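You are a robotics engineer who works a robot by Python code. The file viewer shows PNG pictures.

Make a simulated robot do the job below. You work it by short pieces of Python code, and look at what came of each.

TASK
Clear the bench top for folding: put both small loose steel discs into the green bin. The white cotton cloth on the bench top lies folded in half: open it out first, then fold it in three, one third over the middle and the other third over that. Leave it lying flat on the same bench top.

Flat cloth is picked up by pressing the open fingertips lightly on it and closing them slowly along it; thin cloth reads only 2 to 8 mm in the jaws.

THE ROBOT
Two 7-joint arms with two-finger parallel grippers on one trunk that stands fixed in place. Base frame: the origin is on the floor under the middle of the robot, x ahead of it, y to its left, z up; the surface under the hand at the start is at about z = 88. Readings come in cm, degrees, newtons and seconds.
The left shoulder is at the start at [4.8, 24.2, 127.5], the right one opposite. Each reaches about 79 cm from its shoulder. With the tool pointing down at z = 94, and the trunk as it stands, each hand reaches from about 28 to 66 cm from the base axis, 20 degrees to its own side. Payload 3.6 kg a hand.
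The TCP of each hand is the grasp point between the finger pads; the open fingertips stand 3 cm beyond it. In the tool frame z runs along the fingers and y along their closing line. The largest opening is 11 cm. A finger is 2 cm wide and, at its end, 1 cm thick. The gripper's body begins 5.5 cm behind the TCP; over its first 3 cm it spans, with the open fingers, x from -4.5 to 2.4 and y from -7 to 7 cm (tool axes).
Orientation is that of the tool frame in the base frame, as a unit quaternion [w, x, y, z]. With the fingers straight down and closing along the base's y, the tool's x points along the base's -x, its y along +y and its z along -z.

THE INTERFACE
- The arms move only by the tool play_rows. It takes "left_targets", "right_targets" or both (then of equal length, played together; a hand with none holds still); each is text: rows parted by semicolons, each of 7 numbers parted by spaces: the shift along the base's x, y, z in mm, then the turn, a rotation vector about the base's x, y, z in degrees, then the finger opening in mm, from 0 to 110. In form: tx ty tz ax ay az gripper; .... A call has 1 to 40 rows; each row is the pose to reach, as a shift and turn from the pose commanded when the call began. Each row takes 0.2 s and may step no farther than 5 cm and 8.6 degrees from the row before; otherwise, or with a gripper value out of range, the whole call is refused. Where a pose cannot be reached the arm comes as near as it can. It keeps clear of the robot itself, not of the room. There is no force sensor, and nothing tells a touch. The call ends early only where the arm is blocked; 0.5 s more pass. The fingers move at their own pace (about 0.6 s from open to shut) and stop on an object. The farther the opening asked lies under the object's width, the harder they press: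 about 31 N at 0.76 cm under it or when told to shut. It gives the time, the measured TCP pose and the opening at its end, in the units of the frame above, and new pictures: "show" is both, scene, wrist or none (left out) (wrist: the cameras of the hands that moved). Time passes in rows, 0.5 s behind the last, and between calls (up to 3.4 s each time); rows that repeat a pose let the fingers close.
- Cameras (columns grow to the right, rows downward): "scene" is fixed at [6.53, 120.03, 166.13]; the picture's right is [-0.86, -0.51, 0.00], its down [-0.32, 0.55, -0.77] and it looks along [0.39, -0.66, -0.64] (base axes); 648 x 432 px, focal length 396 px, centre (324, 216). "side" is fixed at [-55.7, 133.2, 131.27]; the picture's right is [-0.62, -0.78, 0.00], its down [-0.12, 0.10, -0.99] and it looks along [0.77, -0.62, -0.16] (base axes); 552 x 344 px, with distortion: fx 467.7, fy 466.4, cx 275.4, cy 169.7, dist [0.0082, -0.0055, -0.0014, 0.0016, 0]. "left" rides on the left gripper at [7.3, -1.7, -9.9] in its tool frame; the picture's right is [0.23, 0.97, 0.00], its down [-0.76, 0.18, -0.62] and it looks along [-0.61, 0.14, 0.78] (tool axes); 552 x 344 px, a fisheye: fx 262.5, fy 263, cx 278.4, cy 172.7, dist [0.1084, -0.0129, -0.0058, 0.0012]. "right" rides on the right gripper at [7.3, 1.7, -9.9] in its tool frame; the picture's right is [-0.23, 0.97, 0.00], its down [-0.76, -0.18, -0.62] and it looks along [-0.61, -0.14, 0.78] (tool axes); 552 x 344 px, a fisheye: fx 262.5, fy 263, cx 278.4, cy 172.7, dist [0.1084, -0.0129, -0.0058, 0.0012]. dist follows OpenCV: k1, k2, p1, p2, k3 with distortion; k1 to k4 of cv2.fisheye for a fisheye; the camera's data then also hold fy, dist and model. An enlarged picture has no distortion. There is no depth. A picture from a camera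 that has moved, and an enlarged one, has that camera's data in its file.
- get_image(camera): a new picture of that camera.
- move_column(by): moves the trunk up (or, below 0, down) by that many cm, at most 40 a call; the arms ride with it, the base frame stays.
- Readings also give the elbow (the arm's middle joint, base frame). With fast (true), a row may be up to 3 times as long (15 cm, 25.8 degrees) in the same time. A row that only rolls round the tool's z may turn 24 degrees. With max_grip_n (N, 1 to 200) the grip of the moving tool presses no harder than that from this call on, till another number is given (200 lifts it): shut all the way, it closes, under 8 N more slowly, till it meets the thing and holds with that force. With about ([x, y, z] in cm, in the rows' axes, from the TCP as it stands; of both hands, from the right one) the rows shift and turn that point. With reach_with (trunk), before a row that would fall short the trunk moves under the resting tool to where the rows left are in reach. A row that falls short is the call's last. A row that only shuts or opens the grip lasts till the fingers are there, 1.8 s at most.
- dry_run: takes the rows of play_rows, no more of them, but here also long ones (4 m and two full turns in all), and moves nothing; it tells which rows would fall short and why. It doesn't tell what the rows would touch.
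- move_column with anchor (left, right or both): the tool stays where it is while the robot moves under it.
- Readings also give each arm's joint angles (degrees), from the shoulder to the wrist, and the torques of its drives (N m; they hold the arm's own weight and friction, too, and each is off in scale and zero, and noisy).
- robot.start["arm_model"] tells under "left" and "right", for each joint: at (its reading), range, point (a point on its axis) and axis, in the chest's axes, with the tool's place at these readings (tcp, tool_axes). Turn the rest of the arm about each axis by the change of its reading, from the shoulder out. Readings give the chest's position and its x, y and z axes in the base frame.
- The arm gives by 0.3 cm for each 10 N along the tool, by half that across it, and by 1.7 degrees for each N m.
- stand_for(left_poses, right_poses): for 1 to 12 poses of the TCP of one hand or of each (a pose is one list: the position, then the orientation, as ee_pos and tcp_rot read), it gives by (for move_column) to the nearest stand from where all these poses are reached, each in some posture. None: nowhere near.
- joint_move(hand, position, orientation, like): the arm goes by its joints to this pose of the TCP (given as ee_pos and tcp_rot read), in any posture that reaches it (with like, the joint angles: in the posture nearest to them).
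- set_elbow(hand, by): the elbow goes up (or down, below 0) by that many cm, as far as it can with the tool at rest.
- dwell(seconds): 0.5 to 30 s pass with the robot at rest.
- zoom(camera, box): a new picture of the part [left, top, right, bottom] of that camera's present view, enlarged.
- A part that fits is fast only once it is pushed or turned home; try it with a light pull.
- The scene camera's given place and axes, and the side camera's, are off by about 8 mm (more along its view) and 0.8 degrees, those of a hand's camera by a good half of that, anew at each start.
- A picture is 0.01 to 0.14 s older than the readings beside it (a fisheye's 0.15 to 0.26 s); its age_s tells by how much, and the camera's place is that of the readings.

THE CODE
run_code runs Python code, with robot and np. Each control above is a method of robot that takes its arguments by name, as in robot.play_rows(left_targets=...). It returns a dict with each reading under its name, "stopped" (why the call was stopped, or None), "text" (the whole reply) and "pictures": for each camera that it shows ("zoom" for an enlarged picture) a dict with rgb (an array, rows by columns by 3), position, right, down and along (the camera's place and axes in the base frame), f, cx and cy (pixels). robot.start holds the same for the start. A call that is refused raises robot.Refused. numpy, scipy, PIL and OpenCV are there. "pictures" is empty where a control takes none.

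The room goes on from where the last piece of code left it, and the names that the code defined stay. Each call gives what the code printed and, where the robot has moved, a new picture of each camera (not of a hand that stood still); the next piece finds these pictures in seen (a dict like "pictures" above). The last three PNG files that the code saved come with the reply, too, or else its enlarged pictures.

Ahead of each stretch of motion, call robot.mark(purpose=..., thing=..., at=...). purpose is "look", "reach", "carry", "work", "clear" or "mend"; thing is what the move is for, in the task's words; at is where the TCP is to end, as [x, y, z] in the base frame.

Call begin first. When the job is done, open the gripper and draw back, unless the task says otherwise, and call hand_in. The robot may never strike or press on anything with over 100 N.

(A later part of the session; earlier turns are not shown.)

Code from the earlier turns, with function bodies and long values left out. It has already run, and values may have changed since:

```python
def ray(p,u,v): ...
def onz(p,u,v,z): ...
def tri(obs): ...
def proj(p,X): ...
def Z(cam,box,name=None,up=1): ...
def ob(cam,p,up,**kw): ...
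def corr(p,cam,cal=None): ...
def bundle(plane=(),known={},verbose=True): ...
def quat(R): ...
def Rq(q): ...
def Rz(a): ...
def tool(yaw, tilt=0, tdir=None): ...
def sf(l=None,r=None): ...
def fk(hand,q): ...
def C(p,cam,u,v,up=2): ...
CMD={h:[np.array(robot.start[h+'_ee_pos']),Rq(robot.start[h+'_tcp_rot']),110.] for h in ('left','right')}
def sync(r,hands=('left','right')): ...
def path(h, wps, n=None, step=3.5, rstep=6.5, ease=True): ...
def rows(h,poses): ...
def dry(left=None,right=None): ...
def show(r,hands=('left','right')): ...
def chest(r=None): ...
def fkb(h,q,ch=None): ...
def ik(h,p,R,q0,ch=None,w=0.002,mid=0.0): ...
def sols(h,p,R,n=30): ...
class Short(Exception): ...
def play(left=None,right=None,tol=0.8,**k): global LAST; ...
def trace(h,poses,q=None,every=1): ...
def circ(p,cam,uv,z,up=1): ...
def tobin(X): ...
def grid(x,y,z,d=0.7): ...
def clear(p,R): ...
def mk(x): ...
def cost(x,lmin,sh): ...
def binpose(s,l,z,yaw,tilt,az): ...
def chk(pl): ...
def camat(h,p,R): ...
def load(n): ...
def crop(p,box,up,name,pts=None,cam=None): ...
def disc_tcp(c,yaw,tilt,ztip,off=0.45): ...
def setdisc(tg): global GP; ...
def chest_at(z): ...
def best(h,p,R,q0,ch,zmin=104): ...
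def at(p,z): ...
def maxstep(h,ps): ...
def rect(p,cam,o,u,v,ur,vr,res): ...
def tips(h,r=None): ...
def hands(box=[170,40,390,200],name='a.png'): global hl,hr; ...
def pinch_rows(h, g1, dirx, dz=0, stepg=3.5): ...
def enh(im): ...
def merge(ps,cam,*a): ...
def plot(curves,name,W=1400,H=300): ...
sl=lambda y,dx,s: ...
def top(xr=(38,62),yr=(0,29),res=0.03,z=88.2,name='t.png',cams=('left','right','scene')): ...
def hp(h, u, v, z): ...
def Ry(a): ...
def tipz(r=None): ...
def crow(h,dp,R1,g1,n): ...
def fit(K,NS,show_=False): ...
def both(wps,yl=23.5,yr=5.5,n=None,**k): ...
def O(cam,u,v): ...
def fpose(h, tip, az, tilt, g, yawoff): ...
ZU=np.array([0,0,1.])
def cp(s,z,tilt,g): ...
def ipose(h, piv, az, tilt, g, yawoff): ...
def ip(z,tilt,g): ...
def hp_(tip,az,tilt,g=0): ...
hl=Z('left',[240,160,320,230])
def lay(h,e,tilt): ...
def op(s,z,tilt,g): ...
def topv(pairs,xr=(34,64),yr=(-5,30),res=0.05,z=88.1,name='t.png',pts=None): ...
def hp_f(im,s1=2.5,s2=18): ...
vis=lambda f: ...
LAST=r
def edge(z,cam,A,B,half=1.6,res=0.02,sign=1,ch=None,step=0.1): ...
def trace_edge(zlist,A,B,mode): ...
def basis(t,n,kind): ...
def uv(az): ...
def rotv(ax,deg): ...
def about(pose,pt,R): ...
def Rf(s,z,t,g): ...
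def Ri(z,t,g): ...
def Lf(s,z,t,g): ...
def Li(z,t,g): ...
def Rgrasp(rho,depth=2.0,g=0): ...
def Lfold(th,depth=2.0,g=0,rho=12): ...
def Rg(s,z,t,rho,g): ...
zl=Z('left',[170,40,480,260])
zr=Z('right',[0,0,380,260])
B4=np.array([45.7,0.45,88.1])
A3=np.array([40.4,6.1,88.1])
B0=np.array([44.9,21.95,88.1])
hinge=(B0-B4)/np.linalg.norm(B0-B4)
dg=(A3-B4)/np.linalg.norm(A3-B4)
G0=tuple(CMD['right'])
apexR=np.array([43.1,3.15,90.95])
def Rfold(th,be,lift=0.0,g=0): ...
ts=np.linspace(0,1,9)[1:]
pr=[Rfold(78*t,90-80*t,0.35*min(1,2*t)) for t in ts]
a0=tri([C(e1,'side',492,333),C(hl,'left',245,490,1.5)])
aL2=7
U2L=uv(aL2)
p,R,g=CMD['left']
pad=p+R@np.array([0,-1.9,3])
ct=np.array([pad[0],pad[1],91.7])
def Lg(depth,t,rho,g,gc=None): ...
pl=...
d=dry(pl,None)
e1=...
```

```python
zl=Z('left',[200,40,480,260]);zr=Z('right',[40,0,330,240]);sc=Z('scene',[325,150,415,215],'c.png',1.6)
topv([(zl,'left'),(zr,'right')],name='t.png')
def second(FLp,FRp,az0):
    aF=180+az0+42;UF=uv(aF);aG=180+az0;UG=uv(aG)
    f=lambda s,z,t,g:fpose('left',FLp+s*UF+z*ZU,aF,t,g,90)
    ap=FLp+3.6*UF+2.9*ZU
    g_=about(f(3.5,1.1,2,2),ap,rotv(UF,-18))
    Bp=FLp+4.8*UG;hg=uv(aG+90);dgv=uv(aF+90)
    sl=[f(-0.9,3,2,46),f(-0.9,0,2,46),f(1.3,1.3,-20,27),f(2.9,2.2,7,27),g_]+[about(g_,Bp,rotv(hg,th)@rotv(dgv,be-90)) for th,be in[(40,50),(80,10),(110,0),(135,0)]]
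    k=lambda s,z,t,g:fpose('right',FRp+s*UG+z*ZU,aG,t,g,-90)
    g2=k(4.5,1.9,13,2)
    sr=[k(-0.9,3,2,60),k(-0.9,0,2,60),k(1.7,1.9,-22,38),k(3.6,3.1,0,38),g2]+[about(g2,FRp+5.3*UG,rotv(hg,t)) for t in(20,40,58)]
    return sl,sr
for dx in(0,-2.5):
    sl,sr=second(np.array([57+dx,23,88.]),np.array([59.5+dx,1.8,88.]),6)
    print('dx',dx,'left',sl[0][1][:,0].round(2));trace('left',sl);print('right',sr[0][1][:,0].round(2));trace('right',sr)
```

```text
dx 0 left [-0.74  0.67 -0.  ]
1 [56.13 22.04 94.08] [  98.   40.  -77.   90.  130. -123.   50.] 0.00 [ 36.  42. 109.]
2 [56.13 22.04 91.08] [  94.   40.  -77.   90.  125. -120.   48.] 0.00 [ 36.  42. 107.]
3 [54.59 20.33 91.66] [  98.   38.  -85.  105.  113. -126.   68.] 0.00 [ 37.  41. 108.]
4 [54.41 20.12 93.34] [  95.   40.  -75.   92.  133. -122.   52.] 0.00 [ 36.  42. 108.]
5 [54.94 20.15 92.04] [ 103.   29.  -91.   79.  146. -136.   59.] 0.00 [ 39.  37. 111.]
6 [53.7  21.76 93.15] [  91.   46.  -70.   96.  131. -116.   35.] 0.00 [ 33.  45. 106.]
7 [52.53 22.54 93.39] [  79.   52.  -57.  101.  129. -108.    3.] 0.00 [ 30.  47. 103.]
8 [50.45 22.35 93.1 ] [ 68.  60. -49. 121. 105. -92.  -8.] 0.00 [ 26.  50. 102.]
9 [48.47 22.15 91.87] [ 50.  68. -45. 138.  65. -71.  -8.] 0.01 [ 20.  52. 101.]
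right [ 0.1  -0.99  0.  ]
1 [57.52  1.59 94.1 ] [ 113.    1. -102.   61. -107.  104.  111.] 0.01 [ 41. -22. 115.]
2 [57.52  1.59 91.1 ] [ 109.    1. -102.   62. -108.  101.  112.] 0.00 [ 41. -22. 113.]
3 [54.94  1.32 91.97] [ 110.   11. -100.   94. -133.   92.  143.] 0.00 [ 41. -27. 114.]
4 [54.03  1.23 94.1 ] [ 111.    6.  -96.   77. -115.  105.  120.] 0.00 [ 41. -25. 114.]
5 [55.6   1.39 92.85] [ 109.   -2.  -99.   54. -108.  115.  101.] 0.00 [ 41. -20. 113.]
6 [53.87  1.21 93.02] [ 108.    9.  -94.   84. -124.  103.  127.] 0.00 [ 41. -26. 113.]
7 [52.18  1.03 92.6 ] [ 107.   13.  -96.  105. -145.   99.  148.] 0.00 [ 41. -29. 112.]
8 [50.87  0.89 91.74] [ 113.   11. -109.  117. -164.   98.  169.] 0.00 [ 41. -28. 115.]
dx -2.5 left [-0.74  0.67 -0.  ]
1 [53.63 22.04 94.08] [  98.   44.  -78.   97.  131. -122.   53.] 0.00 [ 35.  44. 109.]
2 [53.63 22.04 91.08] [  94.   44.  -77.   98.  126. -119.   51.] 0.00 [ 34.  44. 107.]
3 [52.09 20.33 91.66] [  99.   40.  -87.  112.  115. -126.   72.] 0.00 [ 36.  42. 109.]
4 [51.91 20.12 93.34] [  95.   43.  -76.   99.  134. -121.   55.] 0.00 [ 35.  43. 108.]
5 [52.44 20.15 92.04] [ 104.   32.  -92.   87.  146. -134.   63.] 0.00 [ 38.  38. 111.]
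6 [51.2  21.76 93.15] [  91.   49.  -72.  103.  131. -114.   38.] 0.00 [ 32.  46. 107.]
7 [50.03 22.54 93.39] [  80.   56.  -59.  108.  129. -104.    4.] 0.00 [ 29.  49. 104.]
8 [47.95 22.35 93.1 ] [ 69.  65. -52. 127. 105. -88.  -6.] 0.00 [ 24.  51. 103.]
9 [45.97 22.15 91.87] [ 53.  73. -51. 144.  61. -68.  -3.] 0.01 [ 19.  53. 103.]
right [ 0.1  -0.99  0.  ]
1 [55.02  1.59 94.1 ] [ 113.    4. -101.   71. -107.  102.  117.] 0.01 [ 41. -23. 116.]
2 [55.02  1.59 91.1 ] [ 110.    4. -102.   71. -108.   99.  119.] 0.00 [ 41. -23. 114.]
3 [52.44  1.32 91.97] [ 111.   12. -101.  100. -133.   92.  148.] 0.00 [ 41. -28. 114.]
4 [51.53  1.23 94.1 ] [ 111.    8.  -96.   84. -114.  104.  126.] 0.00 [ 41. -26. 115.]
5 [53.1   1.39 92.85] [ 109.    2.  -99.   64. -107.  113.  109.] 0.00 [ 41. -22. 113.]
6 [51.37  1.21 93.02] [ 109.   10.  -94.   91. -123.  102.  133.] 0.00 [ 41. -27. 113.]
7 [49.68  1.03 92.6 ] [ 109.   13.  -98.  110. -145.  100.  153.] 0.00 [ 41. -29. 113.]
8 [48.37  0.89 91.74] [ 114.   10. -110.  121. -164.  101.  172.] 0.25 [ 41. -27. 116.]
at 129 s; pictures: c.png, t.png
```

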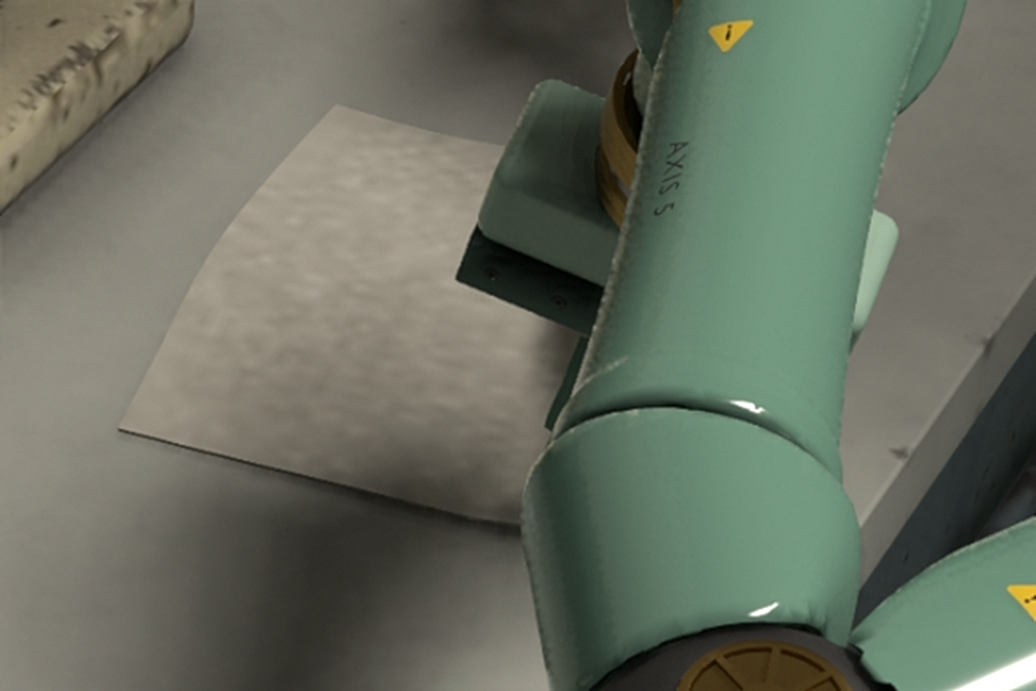

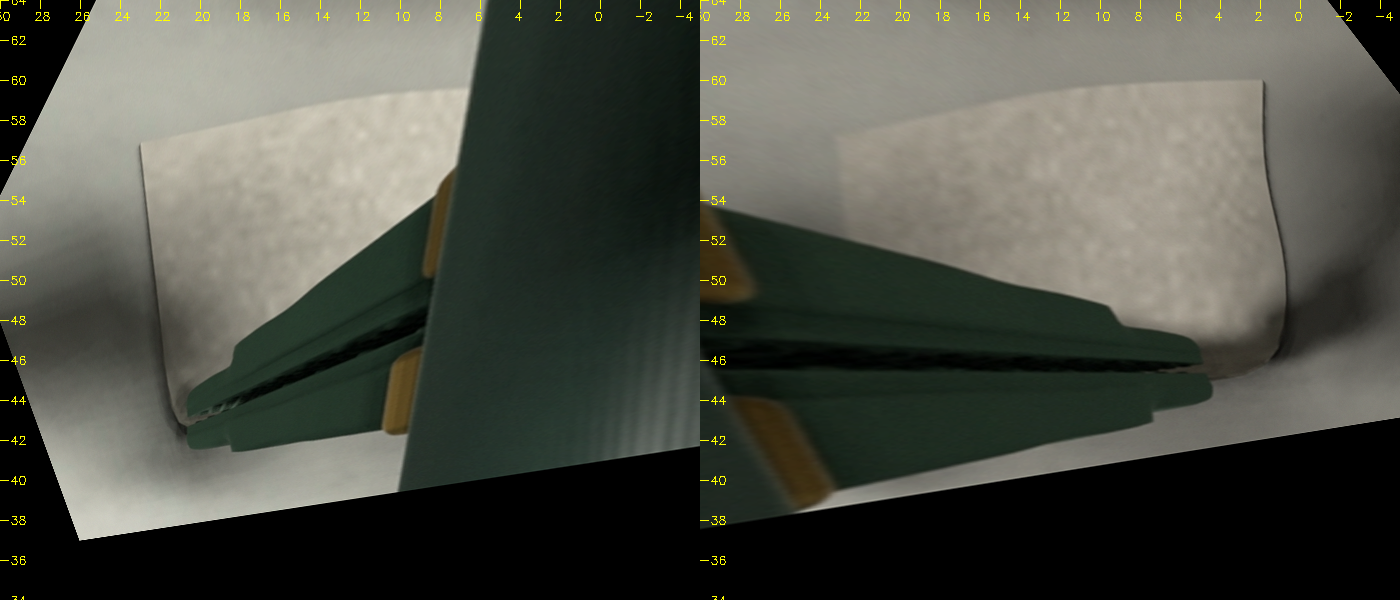

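```python
B4=np.array([45.8,0.95,88.1]);B0=np.array([42.75,21.5,88.1]);hinge=(B0-B4)/np.linalg.norm(B0-B4);nf=np.cross(hinge,ZU);print(nf)
GL=tuple(CMD['left']);GR=tuple(CMD['right'])
def swing(G,B,th,lift,drag,out=0):
    p,R,g=about(G,B,rotv(hinge,th));return p-lift*R[:,2]+drag*nf+out*hinge,R,0
u=np.arange(1,10)/9;u=u-0.3*np.sin(2*np.pi*u)/(2*np.pi)
pl=[swing(GL,B0,44*t,0.35*min(1,2*t),1.0*t*t,0.25*t) for t in u];pr=[swing(GR,B4,48*t,0.1*t,0.7*t*t,-0.25*t) for t in u]
print(maxstep('left',pl),maxstep('right',pr));trace('left',pl,every=4);trace('right',pr,every=4);d=dry(pl,pr)
if d['text'].startswith('every'):
    robot.mark(purpose='work',thing='white cotton cloth',at=list(map(float,pl[-1][0])))
    r=play(pl,pr);tipz()
    hands([150,20,420,230]);e1=Z('side',[315,195,400,245],'b.png',2)
```

```text
[ 0.99  0.15 -0.  ]
(np.float64(0.7264282817625457), np.float64(6.325951675097051)) (np.float64(0.8377565973221913), np.float64(6.901038191014954))
1 [41.85 21.43 92.99] [  82.   61.  -64.  135.  117. -111.   26.] 0.00 [ 27.  50. 105.]
5 [44.05 21.93 93.27] [  88.   55.  -69.  115.  141. -119.   21.] 0.00 [ 30.  48. 106.]
9 [46.29 22.37 92.66] [  92.   48.  -77.   94.  162. -130.   19.] 0.00 [ 33.  45. 107.]
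1 [45.33  1.14 94.18] [ 105.   25.  -90.  109. -109.   81.  140.] 0.00 [ 40. -35. 111.]
5 [48.03  1.4  93.9 ] [103.  16. -90.  83. -91.  98. 118.] 0.00 [ 41. -30. 110.]
9 [50.42  1.63 92.84] [102.   3. -97.  51. -85. 122.  95.] 0.00 [ 41. -23. 109.]
every row is in reach
t 130.9 stopped None
left [46.19 22.24 92.68] err [-0.1  -0.13  0.02] rot [ 0.36 -0.44  0.46] w 0.2 elbow [32.66, 45.5, 107.04] 
  q [92.5, 47.8, -77.8, 94.1, 161.1, -129.4, 19.4] tau [11.52, 1.25, 7.39, 0.27, 0.63, 0.48, -0.07]
right [50.36  1.58 92.9 ] err [-0.06 -0.05  0.06] rot [-0.02  0.03  0.19] w 0.19 elbow [41.6, -23.37, 109.7] 
  q [102.4, 3.6, -98.3, 52.1, -83.9, 120.9, 94.9] tau [19.36, 1.84, 5.86, -0.34, 0.49, 0.28, 0.16]
["left joints allow a turn about the tool's z of: [200.0, -170.0]", "right joints allow a turn about the tool's z of: [80.0, -260.0]"]
chest [8.24, 0.05, 110.86]
left tips [44.63 21.48 90.23] [44.94 21.53 90.04]
right tips [48.53  2.45 90.68] [48.27  2.4  90.9 ]
at 131 s; pictures: scene, right, left, side, a.png, b.png
```

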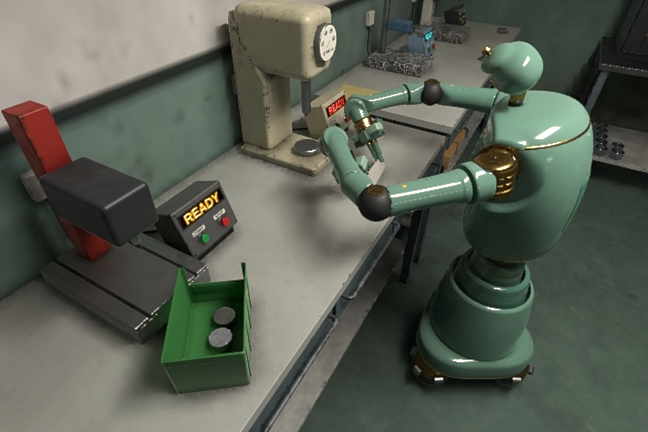

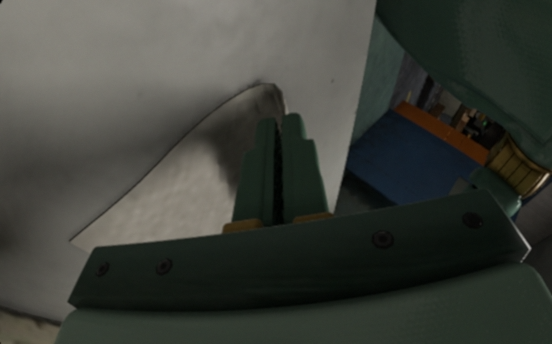

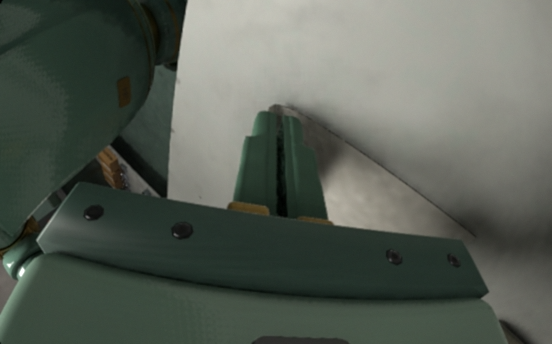

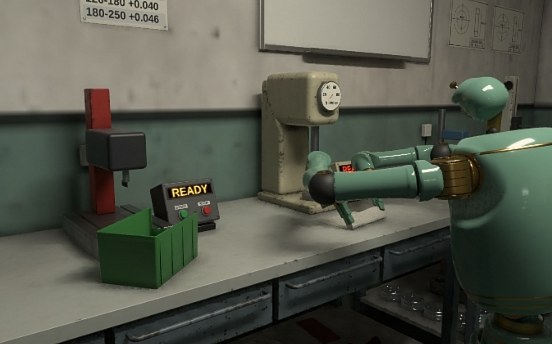

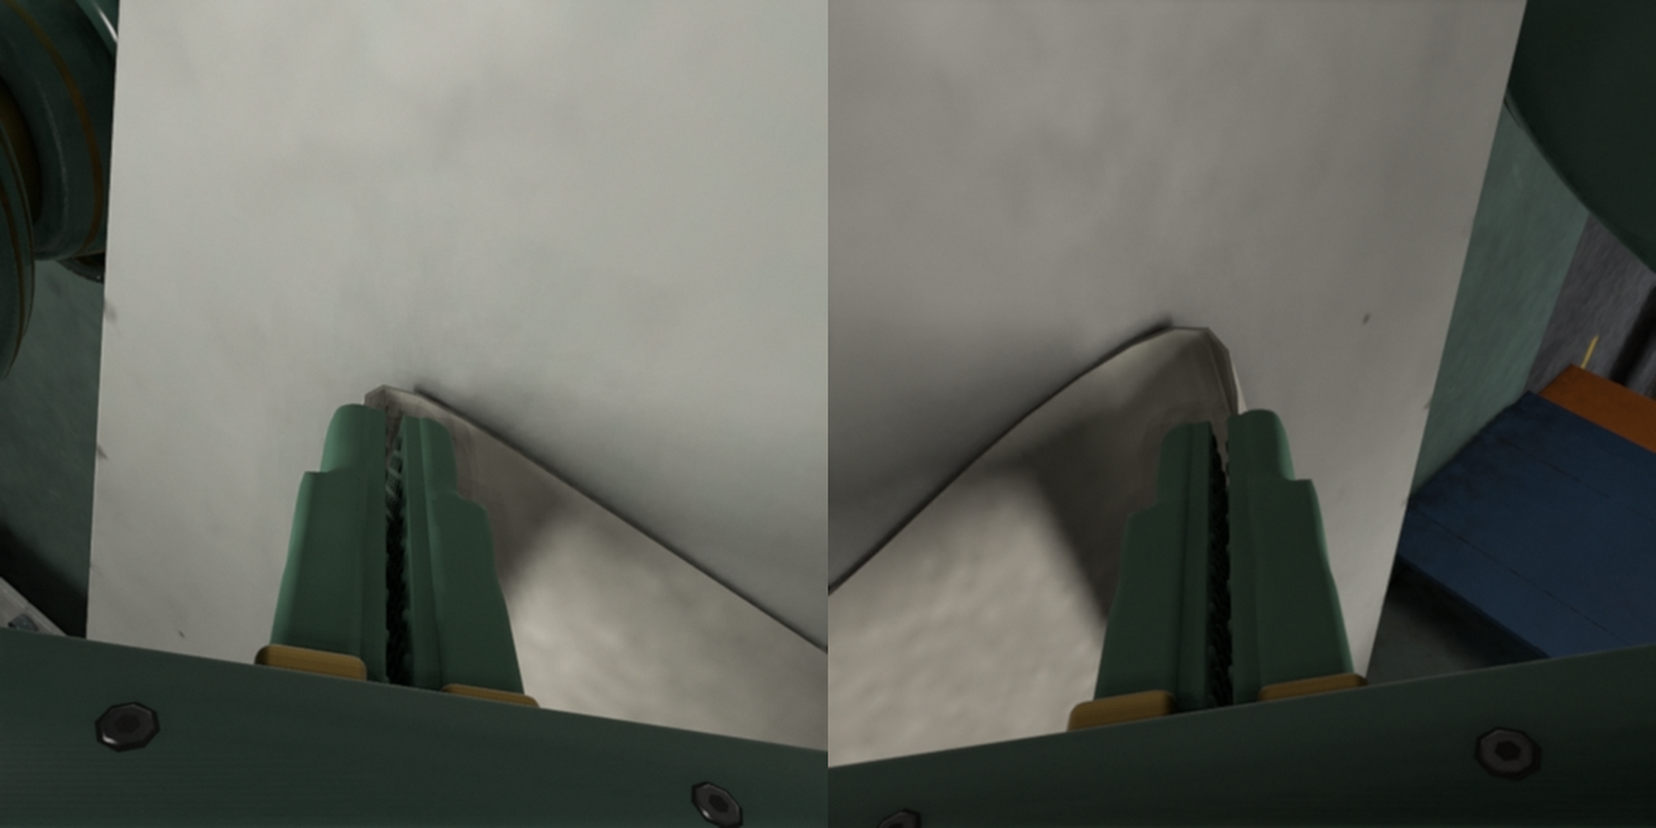

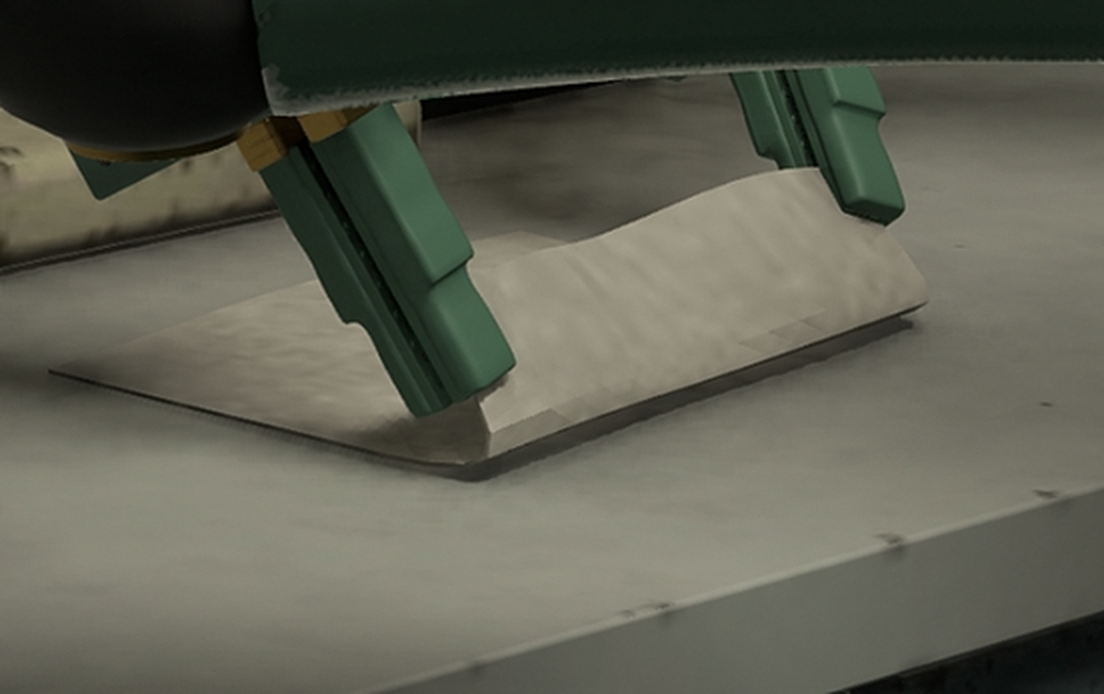

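```python
FLn=onz(*C(e1,'side',49,371),88.15);zr=Z('right',[30,170,130,270]);print('FL',FLn)
FRn=np.array([60.3,1.8,88.]);FLn[2]=88
def relrows(h,sg):
    p,R,_=CMD[h];tip=p+R@np.array([0,sg*0.1,3]);out=[]
    for dth,fw,up,g in[(3,0,0,14),(9,0.2,0,28),(16,0.6,0,44),(23,1.4,0.3,54)]:
        R2=rotv(hinge,-dth)@R;t=tip+fw*nf+up*ZU;out.append((t-R2@np.array([0,sg*g/20,3]),R2,g))
    return out
rl=relrows('left',-1);rr=relrows('right',1)
for h,ps,sg in(('left',rl,1),('right',rr,-1)): print(h,[(p+R@np.array([0,sg*(g/20+0.8),3])).round(1) for p,R,g in ps])
az0=7;aF=180+az0+42;UF=uv(aF);aG=180+az0;UG=uv(aG)
sv={h:list(CMD[h]) for h in CMD};CMD['left']=list(rl[-1]);CMD['right']=list(rr[-1])
tl=fpose('left',FLn-0.9*UF+4.5*ZU,aF,2,50,90);tr=fpose('right',FRn-0.9*UG+4.5*ZU,aG,0,60,-90)
pl=rl+path('left',[((rl[-1][0]+tl[0])/2+1.2*ZU,tool(-62,3,0),50),tl],n=8,ease=False)
pr=rr+path('right',[((rr[-1][0]+tr[0])/2+1.2*ZU,tool(98,8,100),60),tr],n=8,ease=False)
CMD.update(sv)
pl=pl[:4]+[(p,R,50) for p,R,g in pl[4:]];pr=pr[:4]+[(p,R,60) for p,R,g in pr[4:]]
print(maxstep('left',pl),maxstep('right',pr));trace('left',pl,every=3);trace('right',pr,every=3);d=dry(pl,pr)
if d['text'].startswith('every'):
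    robot.mark(purpose='clear',thing='white cotton cloth',at=list(map(float,pl[-1][0])))
    r=play(pl,pr);tipz()
    zl=Z('left',[60,20,400,260]);zr=Z('right',[170,20,510,260]);topv([(zl,'left'),(zr,'right')],name='t.png');e1=Z('side',[300,195,400,245],'b.png',2)
```

```text
FL [57.95 23.44 88.15]
left [array([46.7, 21.9, 89.1]), array([48.3, 22.2, 88.8]), array([50.3, 22.5, 88.8]), array([52.2, 22.8, 89.6])]
right [array([50.1,  2.8, 89.5]), array([51.6,  3.1, 88.9]), array([53.7,  3.4, 88.7]), array([55.6,  3.7, 89.3])]
(np.float64(1.2769445406782083), np.float64(7.000000000000004)) (np.float64(1.330247774200858), np.float64(7.00000000000001))
1 [46.68 22.44 92.46] [  92.   48.  -76.   95.  158. -128.   18.] 0.00 [ 33.  46. 107.]
4 [49.13 22.83 93.02] [  88.   51.  -68.  105.  136. -120.   14.] 0.00 [ 31.  47. 106.]
7 [51.96 22.64 95.23] [  96.   47.  -74.  105.  130. -124.   33.] 0.00 [ 33.  45. 108.]
10 [54.92 22.45 95.56] [  99.   43.  -77.   97.  129. -123.   43.] 0.00 [ 35.  43. 109.]
12 [56.97 22.31 95.59] [ 101.   39.  -79.   87.  133. -123.   50.] 0.00 [ 36.  42. 110.]
1 [50.79  1.7  92.58] [102.   4. -98.  53. -85. 118.  96.] 0.00 [ 41. -24. 110.]
4 [53.32  2.13 92.96] [104.  10. -93.  67. -91.  99. 107.] 0.00 [ 41. -27. 111.]
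7 [54.09  2.04 94.7 ] [109.  11. -94.  75. -98.  94. 116.] 0.00 [ 41. -27. 113.]
10 [55.87  1.83 95.44] [ 113.    7.  -98.   72. -103.   96.  116.] 0.00 [ 41. -25. 116.]
12 [58.22  1.54 95.5 ] [ 115.    0. -104.   61. -104.  102.  110.] 0.00 [ 41. -21. 116.]
every row is in reach
t 133.7 stopped None
left [56.95 22.18 95.66] err [-0.02 -0.13  0.07] rot [ 0.36 -0.14  0.76] w 5.0 elbow [35.8, 41.94, 110.04] 
  q [101.6, 39.6, -79.4, 87.8, 132.9, -123.5, 51.0] tau [12.92, 0.36, 7.24, -0.2, 0.0, 0.15, -0.13]
right [58.02  1.5  95.59] err [-0.2  -0.04  0.09] rot [ 0.09 -0.08  0.13] w 5.96 elbow [40.86, -21.6, 116.5] 
  q [116.3, 0.7, -104.1, 62.2, -103.4, 101.5, 110.3] tau [18.76, 3.04, 5.69, -2.72, -0.13, -0.3, 0.03]
["left joints allow a turn about the tool's z of: [250.0, -160.0]", "right joints allow a turn about the tool's z of: [60.0, -280.0]"]
chest [8.29, -0.03, 110.58]
left tips [55.22 20.15 92.73] [58.56 24.09 92.59]
right tips [61.06  1.88 92.59] [54.99  1.12 92.59]
at 134 s; pictures: scene, right, left, side, t.png, b.png
```

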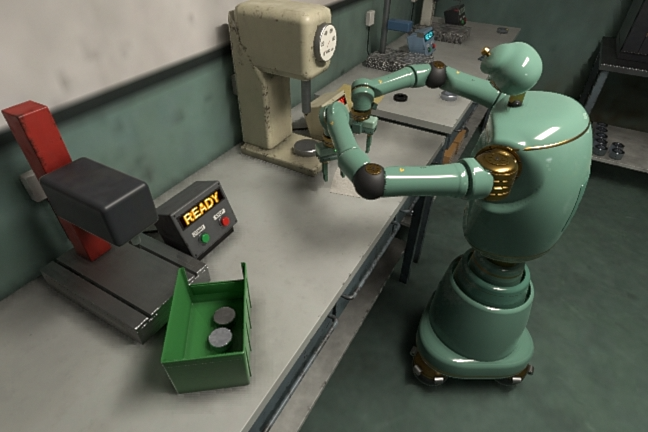

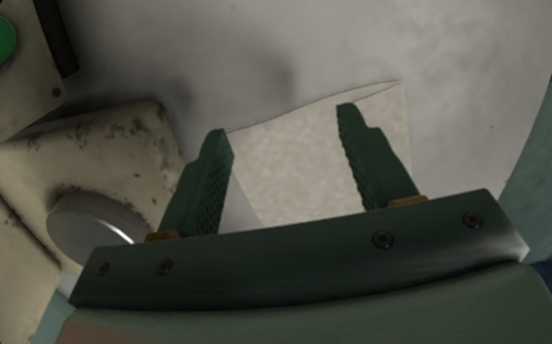

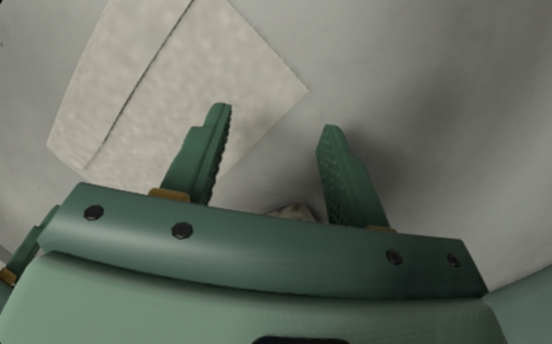

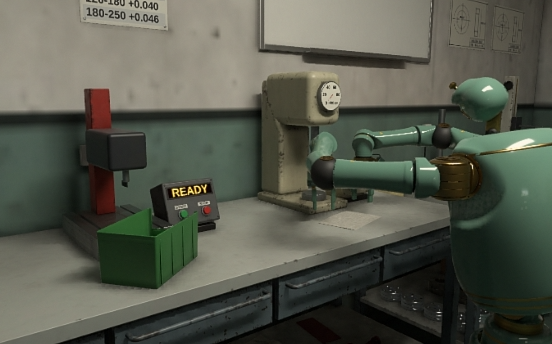

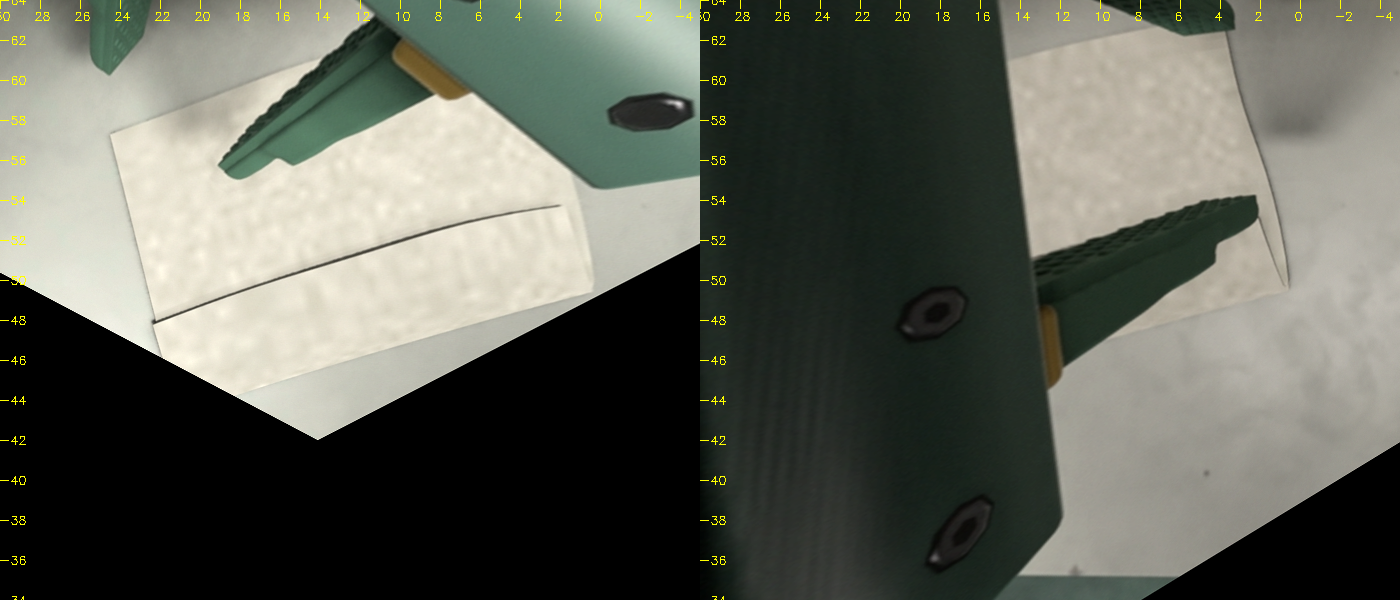

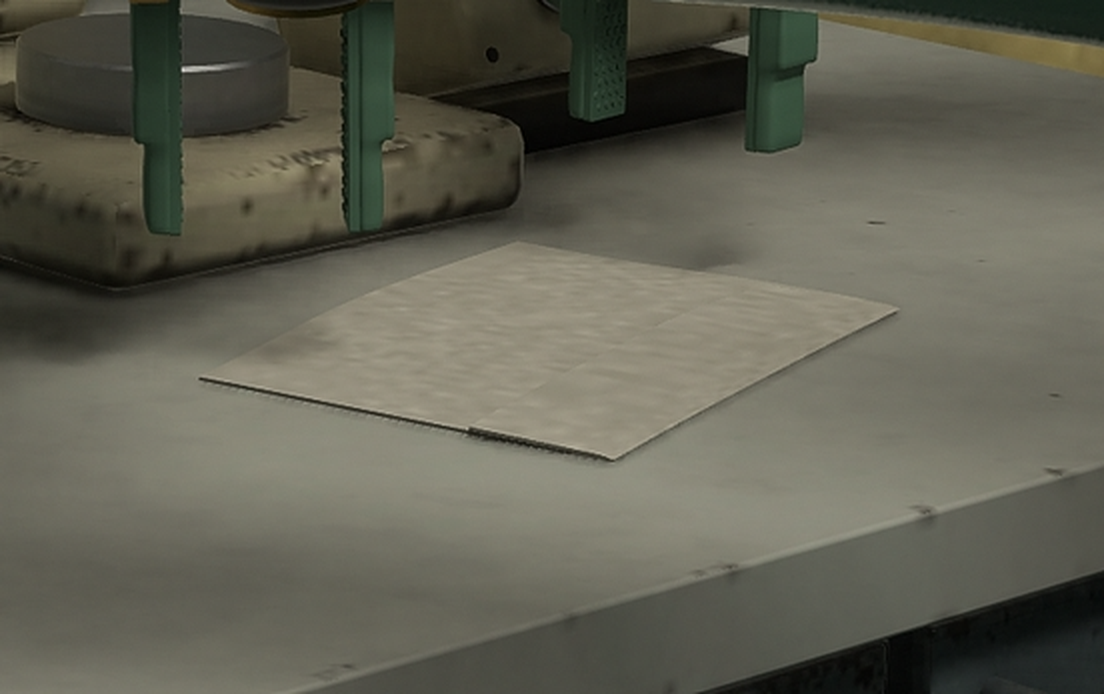

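```python
P={}
P['FL']=onz(*C(e1,'side',198,378),88.15);P['FR']=onz(*C(e1,'side',518,241),88.15);P['foldR']=onz(*C(e1,'side',899,309),88.15);P['foldL']=onz(*C(e1,'side',615,459),88.15);P['flapL']=onz(*C(e1,'side',469,428),88.35)
print(P)
sc=Z('scene',[305,145,395,215],'c.png',1.6)
hl=Z('left',[20,0,330,200],'a.png',1.5);hr=Z('right',[200,50,430,200],'b.png',1.5)
```

```text
{'FL': array([57.18, 24.58, 88.15]), 'FR': array([63.21,  3.72, 88.15]), 'foldR': array([49.29,  0.68, 88.15]), 'foldL': array([43.27, 21.06, 88.15]), 'flapL': array([47.68, 22.56, 88.35])}
at 134 s; pictures: c.png, a.png, b.png
```

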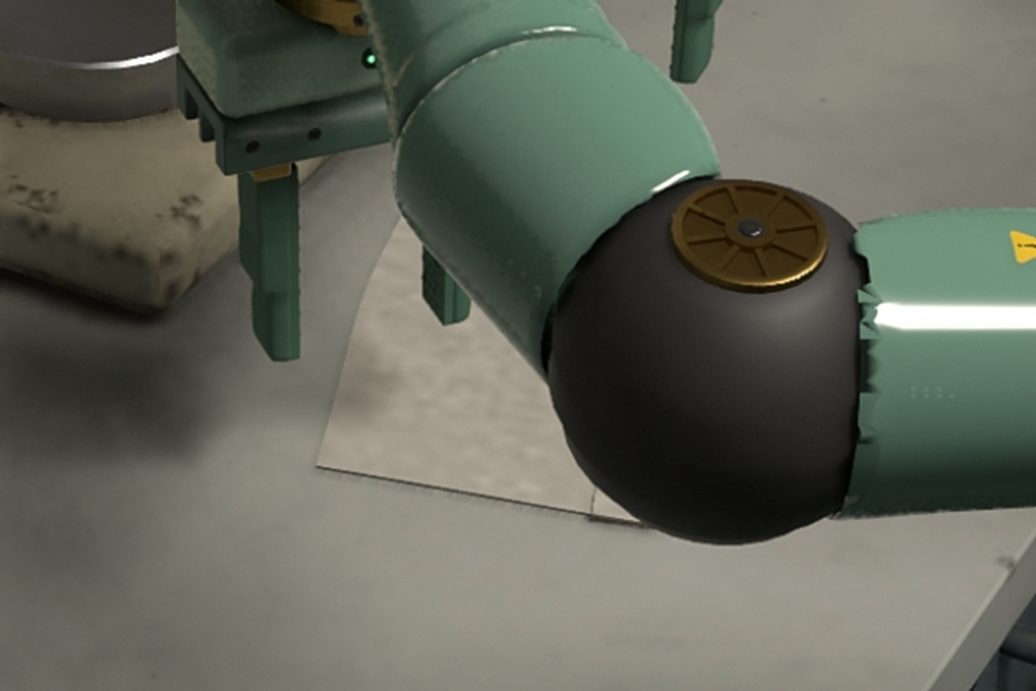

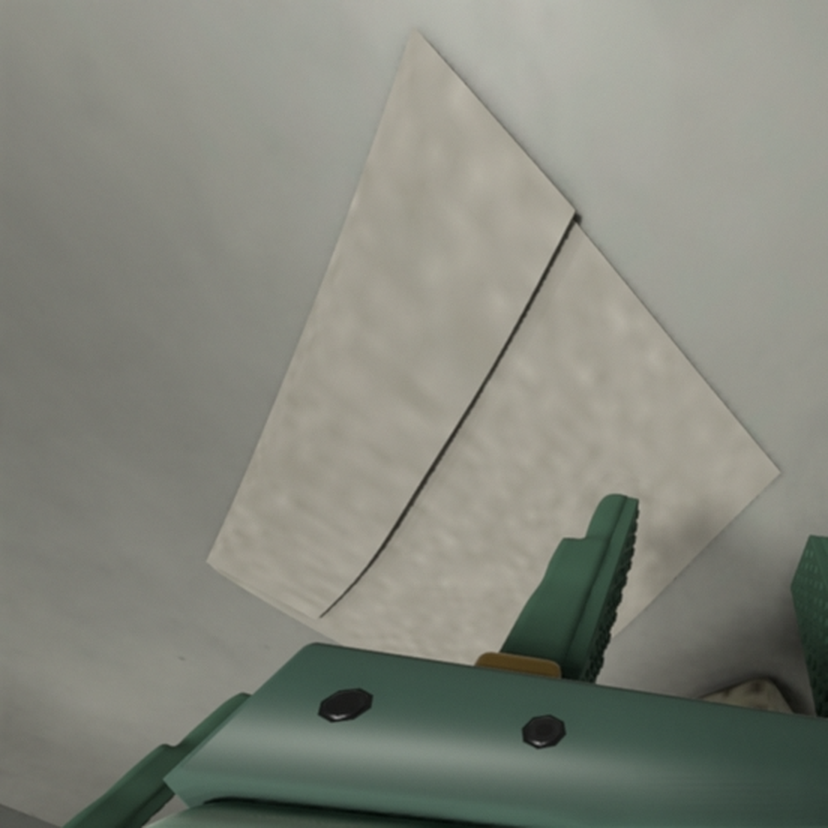

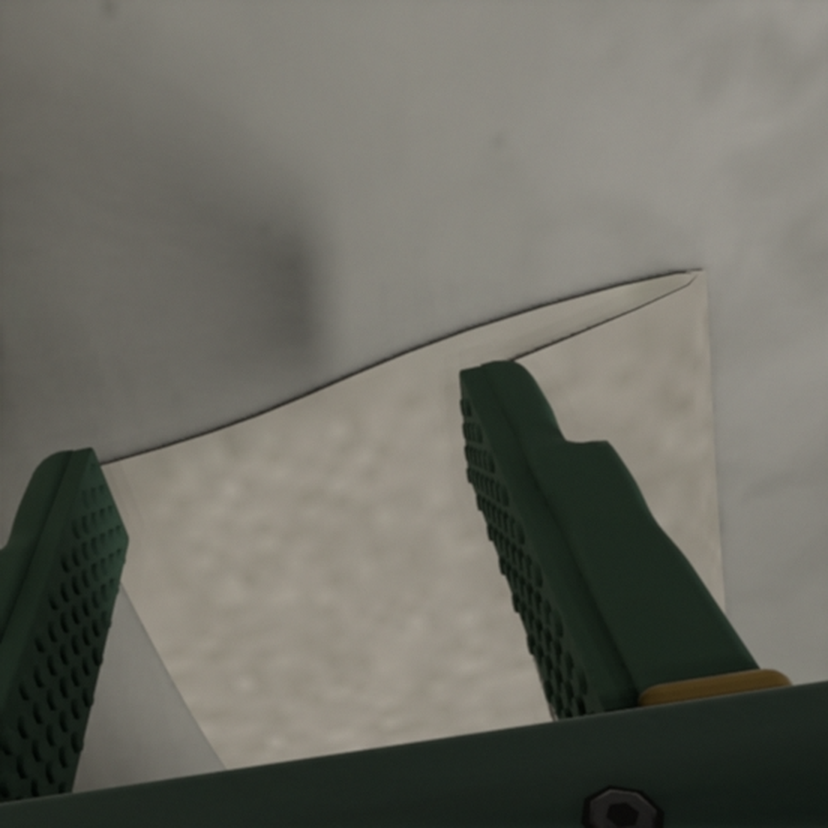

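```python
P['foldL2']=onz(*C(hl,'left',416,30,1.5),88.15);P['foldR2']=onz(*C(hr,'right',706,268,1.5),88.15);P['FL2']=onz(*C(hl,'left',781,471,1.5),88.15)
P['flapL2']=onz(*C(hl,'left',576,212,1.5),88.35);P['flapR']=onz(*C(hl,'left',321,616,1.5),88.35);P['foldR3']=onz(*C(hl,'left',207,562,1.5),88.15)
for k,v in P.items(): print(k,v)
fL=np.array([43.35,21.05,88]);fR=np.array([49.35,0.6,88]);ef=(fL-fR)/np.linalg.norm(fL-fR)
aS=15.8;US=uv(aS);S={'left':fL-2.6*ef,'right':fR+2.6*ef};YO={'left':-90,'right':90}
def Sf(h,s,z,t,g): return fpose(h,S[h]+s*US+z*ZU,aS,t,g,YO[h])
def Si(h,z,t,g): return ipose(h,S[h]+10.7*US+z*ZU,aS,t,g,YO[h])
pl=path('left',[Sf('left',-0.8,2.6,0.8,107),Sf('left',-0.8,-0.2,0.8,107)],n=11)
pr=path('right',[Sf('right',-0.7,2.6,1.1,107),Sf('right',-0.7,-0.25,1.1,107)],n=11)
gs=[66,80,94,107]+[107]*7
pl=[(p,R,g) for (p,R,_),g in zip(pl,gs)];pr=[(p,R,g) for (p,R,_),g in zip(pr,gs)]
print(maxstep('left',pl),maxstep('right',pr));trace('left',pl,every=5);trace('right',pr,every=5);d=dry(pl,pr)
```

```text
FL [57.18 24.58 88.15]
FR [63.21  3.72 88.15]
foldR [49.29  0.68 88.15]
foldL [43.27 21.06 88.15]
flapL [47.68 22.56 88.35]
foldL2 [43.42 21.07 88.15]
foldR2 [49.52  0.55 88.15]
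FL2 [57.26 24.58 88.15]
flapL2 [47.87 22.43 88.35]
flapR [53.68  2.56 88.35]
foldR3 [49.49  0.51 88.15]
(np.float64(1.5440162708423628), np.float64(5.485543011690476)) (np.float64(1.1410544989070233), np.float64(1.6783729681058508))
1 [55.88 21.99 95.58] [ 101.   41.  -79.   91.  133. -124.   48.] 0.00 [ 36.  42. 110.]
6 [49.57 20.12 94.85] [  98.   45.  -76.  109.  133. -125.   38.] 0.00 [ 34.  44. 108.]
11 [48.42 19.78 90.87] [  91.   46.  -75.  113.  126. -123.   33.] 0.00 [ 34.  44. 106.]
1 [57.46  1.95 95.48] [ 116.    0. -104.   63. -103.  101.  111.] 0.00 [ 41. -22. 117.]
6 [53.25  4.23 94.21] [ 116.    1. -102.   74. -105.   98.  116.] 0.00 [ 41. -22. 116.]
11 [53.04  4.34 90.85] [ 112.    1. -104.   75. -107.   95.  118.] 0.00 [ 41. -22. 114.]
every row is in reach
at 134 s; pictures: scene, side
```

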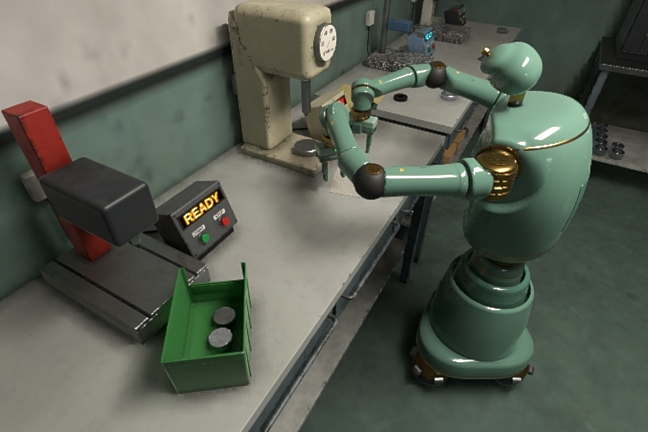

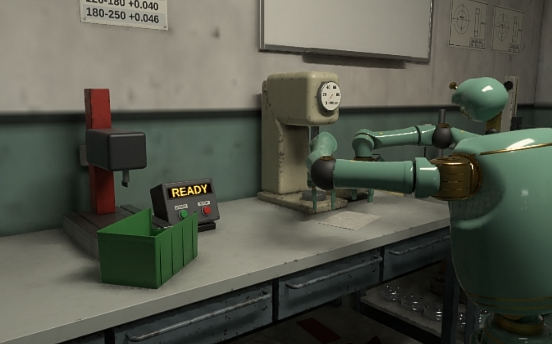

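```python
robot.mark(purpose='reach',thing='white cotton cloth',at=list(map(float,pl[-1][0])))
r=play(pl,pr);tipz()
hands([110,10,450,240]);e1=Z('side',[300,195,400,245],'b.png',2)
```

```text
t 136.2 stopped None
left [48.43 19.65 91.03] err [ 0.01 -0.13  0.16] rot [-0.07 -0.35  0.78] w 10.67 elbow [33.64, 43.97, 105.9] 
  q [90.5, 45.2, -74.6, 112.6, 125.6, -122.9, 34.7] tau [9.27, -0.36, 5.04, -0.13, -0.25, 0.27, -0.06]
right [52.85  4.22 91.09] err [-0.19 -0.12  0.24] rot [-0.1   0.19 -0.11] w 10.73 elbow [41.19, -22.21, 114.83] 
  q [112.5, 1.4, -103.6, 75.6, -106.8, 94.6, 117.9] tau [15.85, 1.82, 5.45, -1.63, 0.03, -0.33, 0.08]
["left joints allow a turn about the tool's z of: [230.0, -150.0]", "right joints allow a turn about the tool's z of: [80.0, -290.0]"]
chest [8.25, -0.03, 110.7]
left tips [43.3  18.11 87.92] [53.68 21.2  88.14]
right tips [58.14  5.7  88.18] [47.65  2.76 88.01]
at 136 s; pictures: scene, right, left, side, a.png, b.png
```

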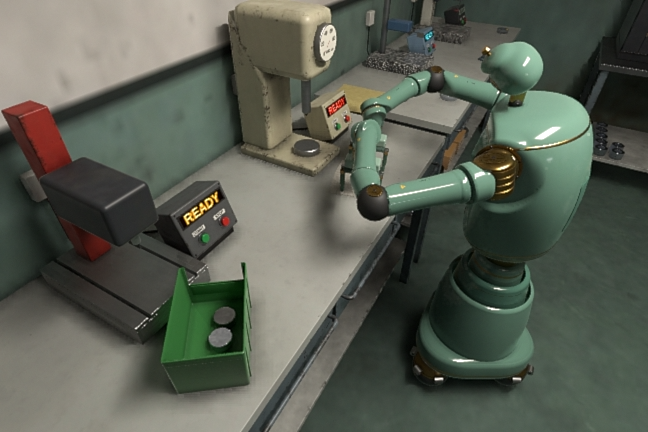

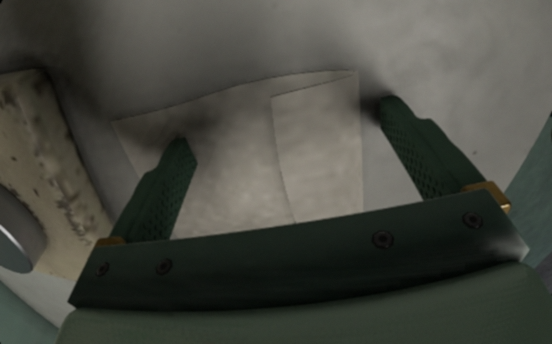

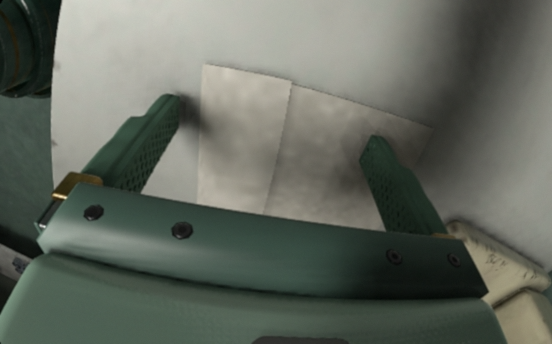

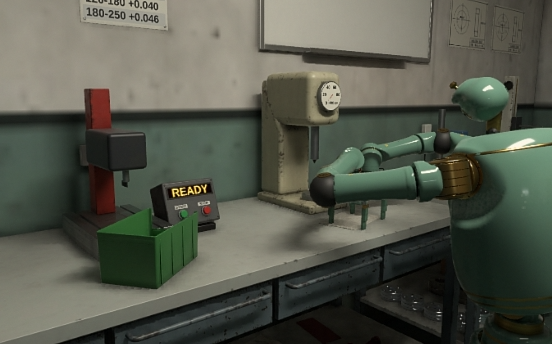

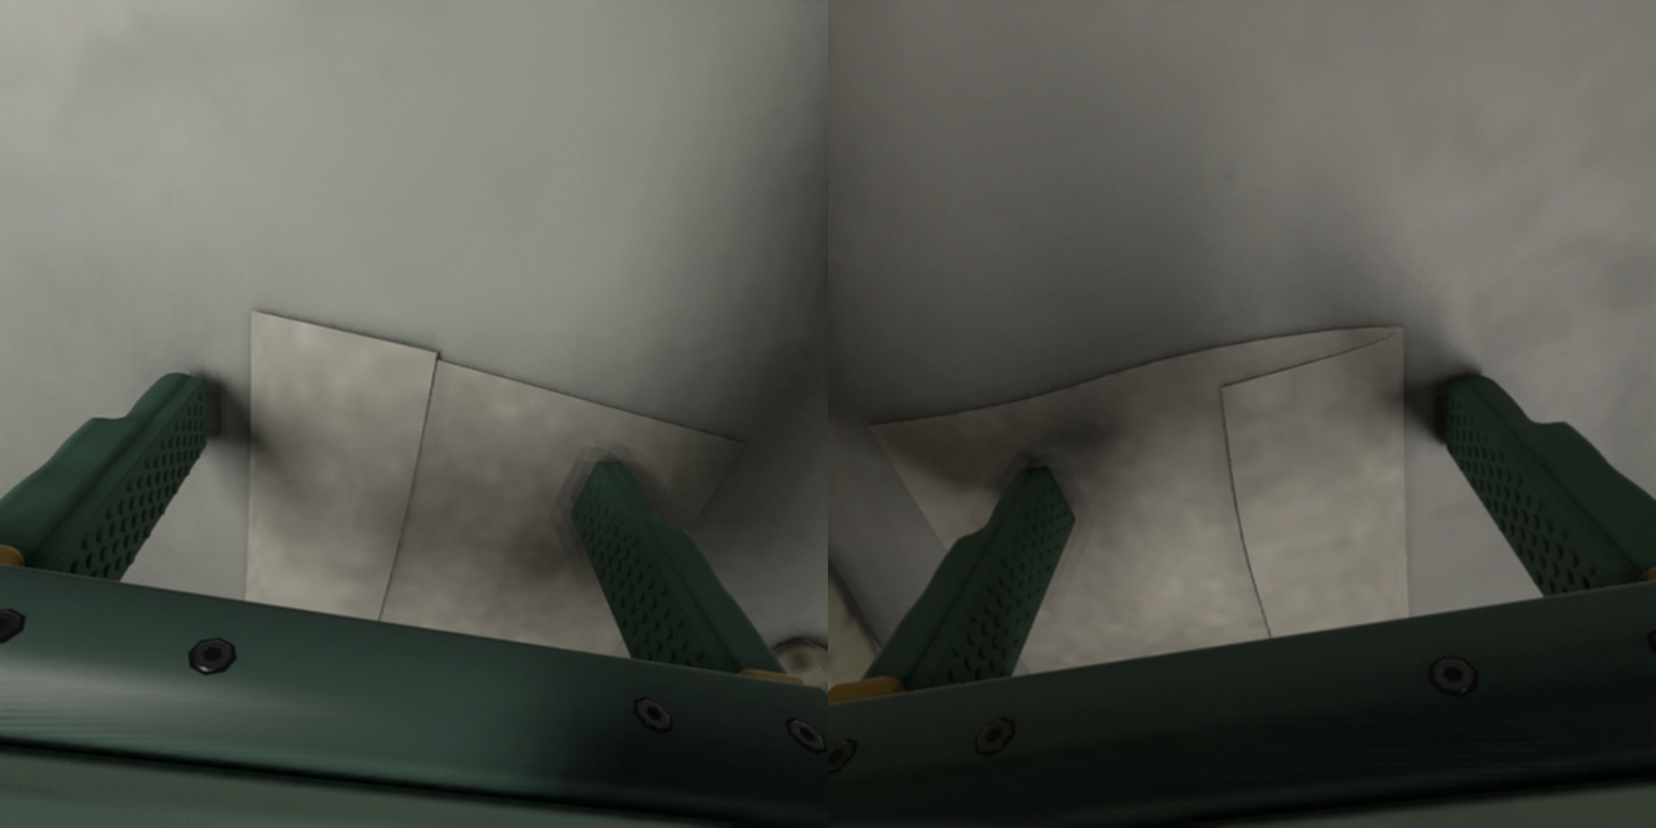

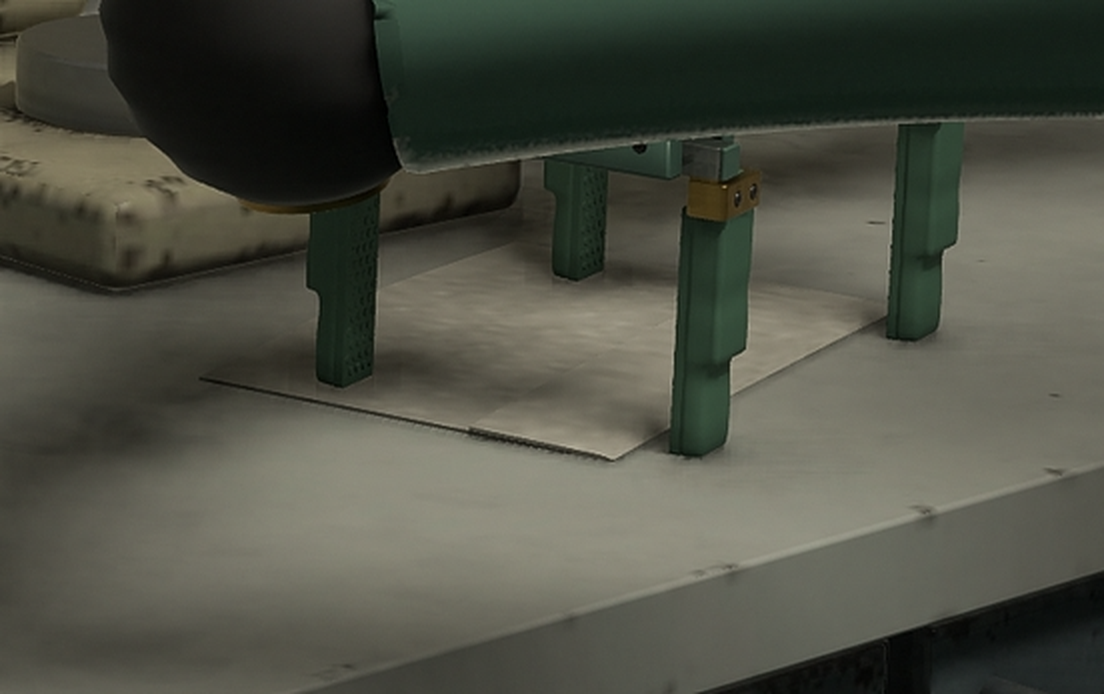

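```python
def sq(gs,zl=-0.06,zr=-0.04):
    pl=[];pr=[]
    for a,b in zip(gs,gs[1:]+gs[-1:]):
        pl.append((*Si('left',zl,np.degrees(0.15/(b/10+0.8)),b)[:2],a));pr.append((*Si('right',zr,np.degrees(0.21/(b/10+0.8)),b)[:2],a))
    return pl,pr
pl,pr=sq([107,101,95,90,85,80])
robot.mark(purpose='work',thing='white cotton cloth',at=list(map(float,pl[-1][0])))
r=play(pl,pr);tipz()
hands([110,10,450,240]);e1=Z('side',[300,195,400,245],'b.png',2)
```

```text
t 138.1 stopped None
left [49.51 19.96 91.1 ] err [-0.2  -0.19  0.24] rot [ 0.3  -0.21  0.3 ] w 7.97 elbow [34.07, 43.71, 105.63] 
  q [90.4, 44.5, -74.3, 109.8, 125.2, -123.2, 32.3] tau [10.08, 0.75, 5.57, -0.92, -1.2, -0.11, 0.04]
right [54.13  4.51 91.15] err [-0.1  -0.17  0.31] rot [-0.22  0.19  0.14] w 7.95 elbow [41.11, -21.16, 114.49] 
  q [112.2, -0.3, -103.9, 71.3, -106.4, 94.8, 115.0] tau [16.63, 2.5, 5.51, -1.51, -0.1, -0.31, 0.12]
["left joints allow a turn about the tool's z of: [230.0, -150.0]", "right joints allow a turn about the tool's z of: [60.0, -280.0]"]
chest [8.22, -0.04, 110.69]
left tips [45.67 18.86 88.01] [53.47 21.12 88.19]
right tips [58.09  5.63 88.23] [50.29  3.4  88.07]
at 138 s; pictures: scene, right, left, side, a.png, b.png
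```

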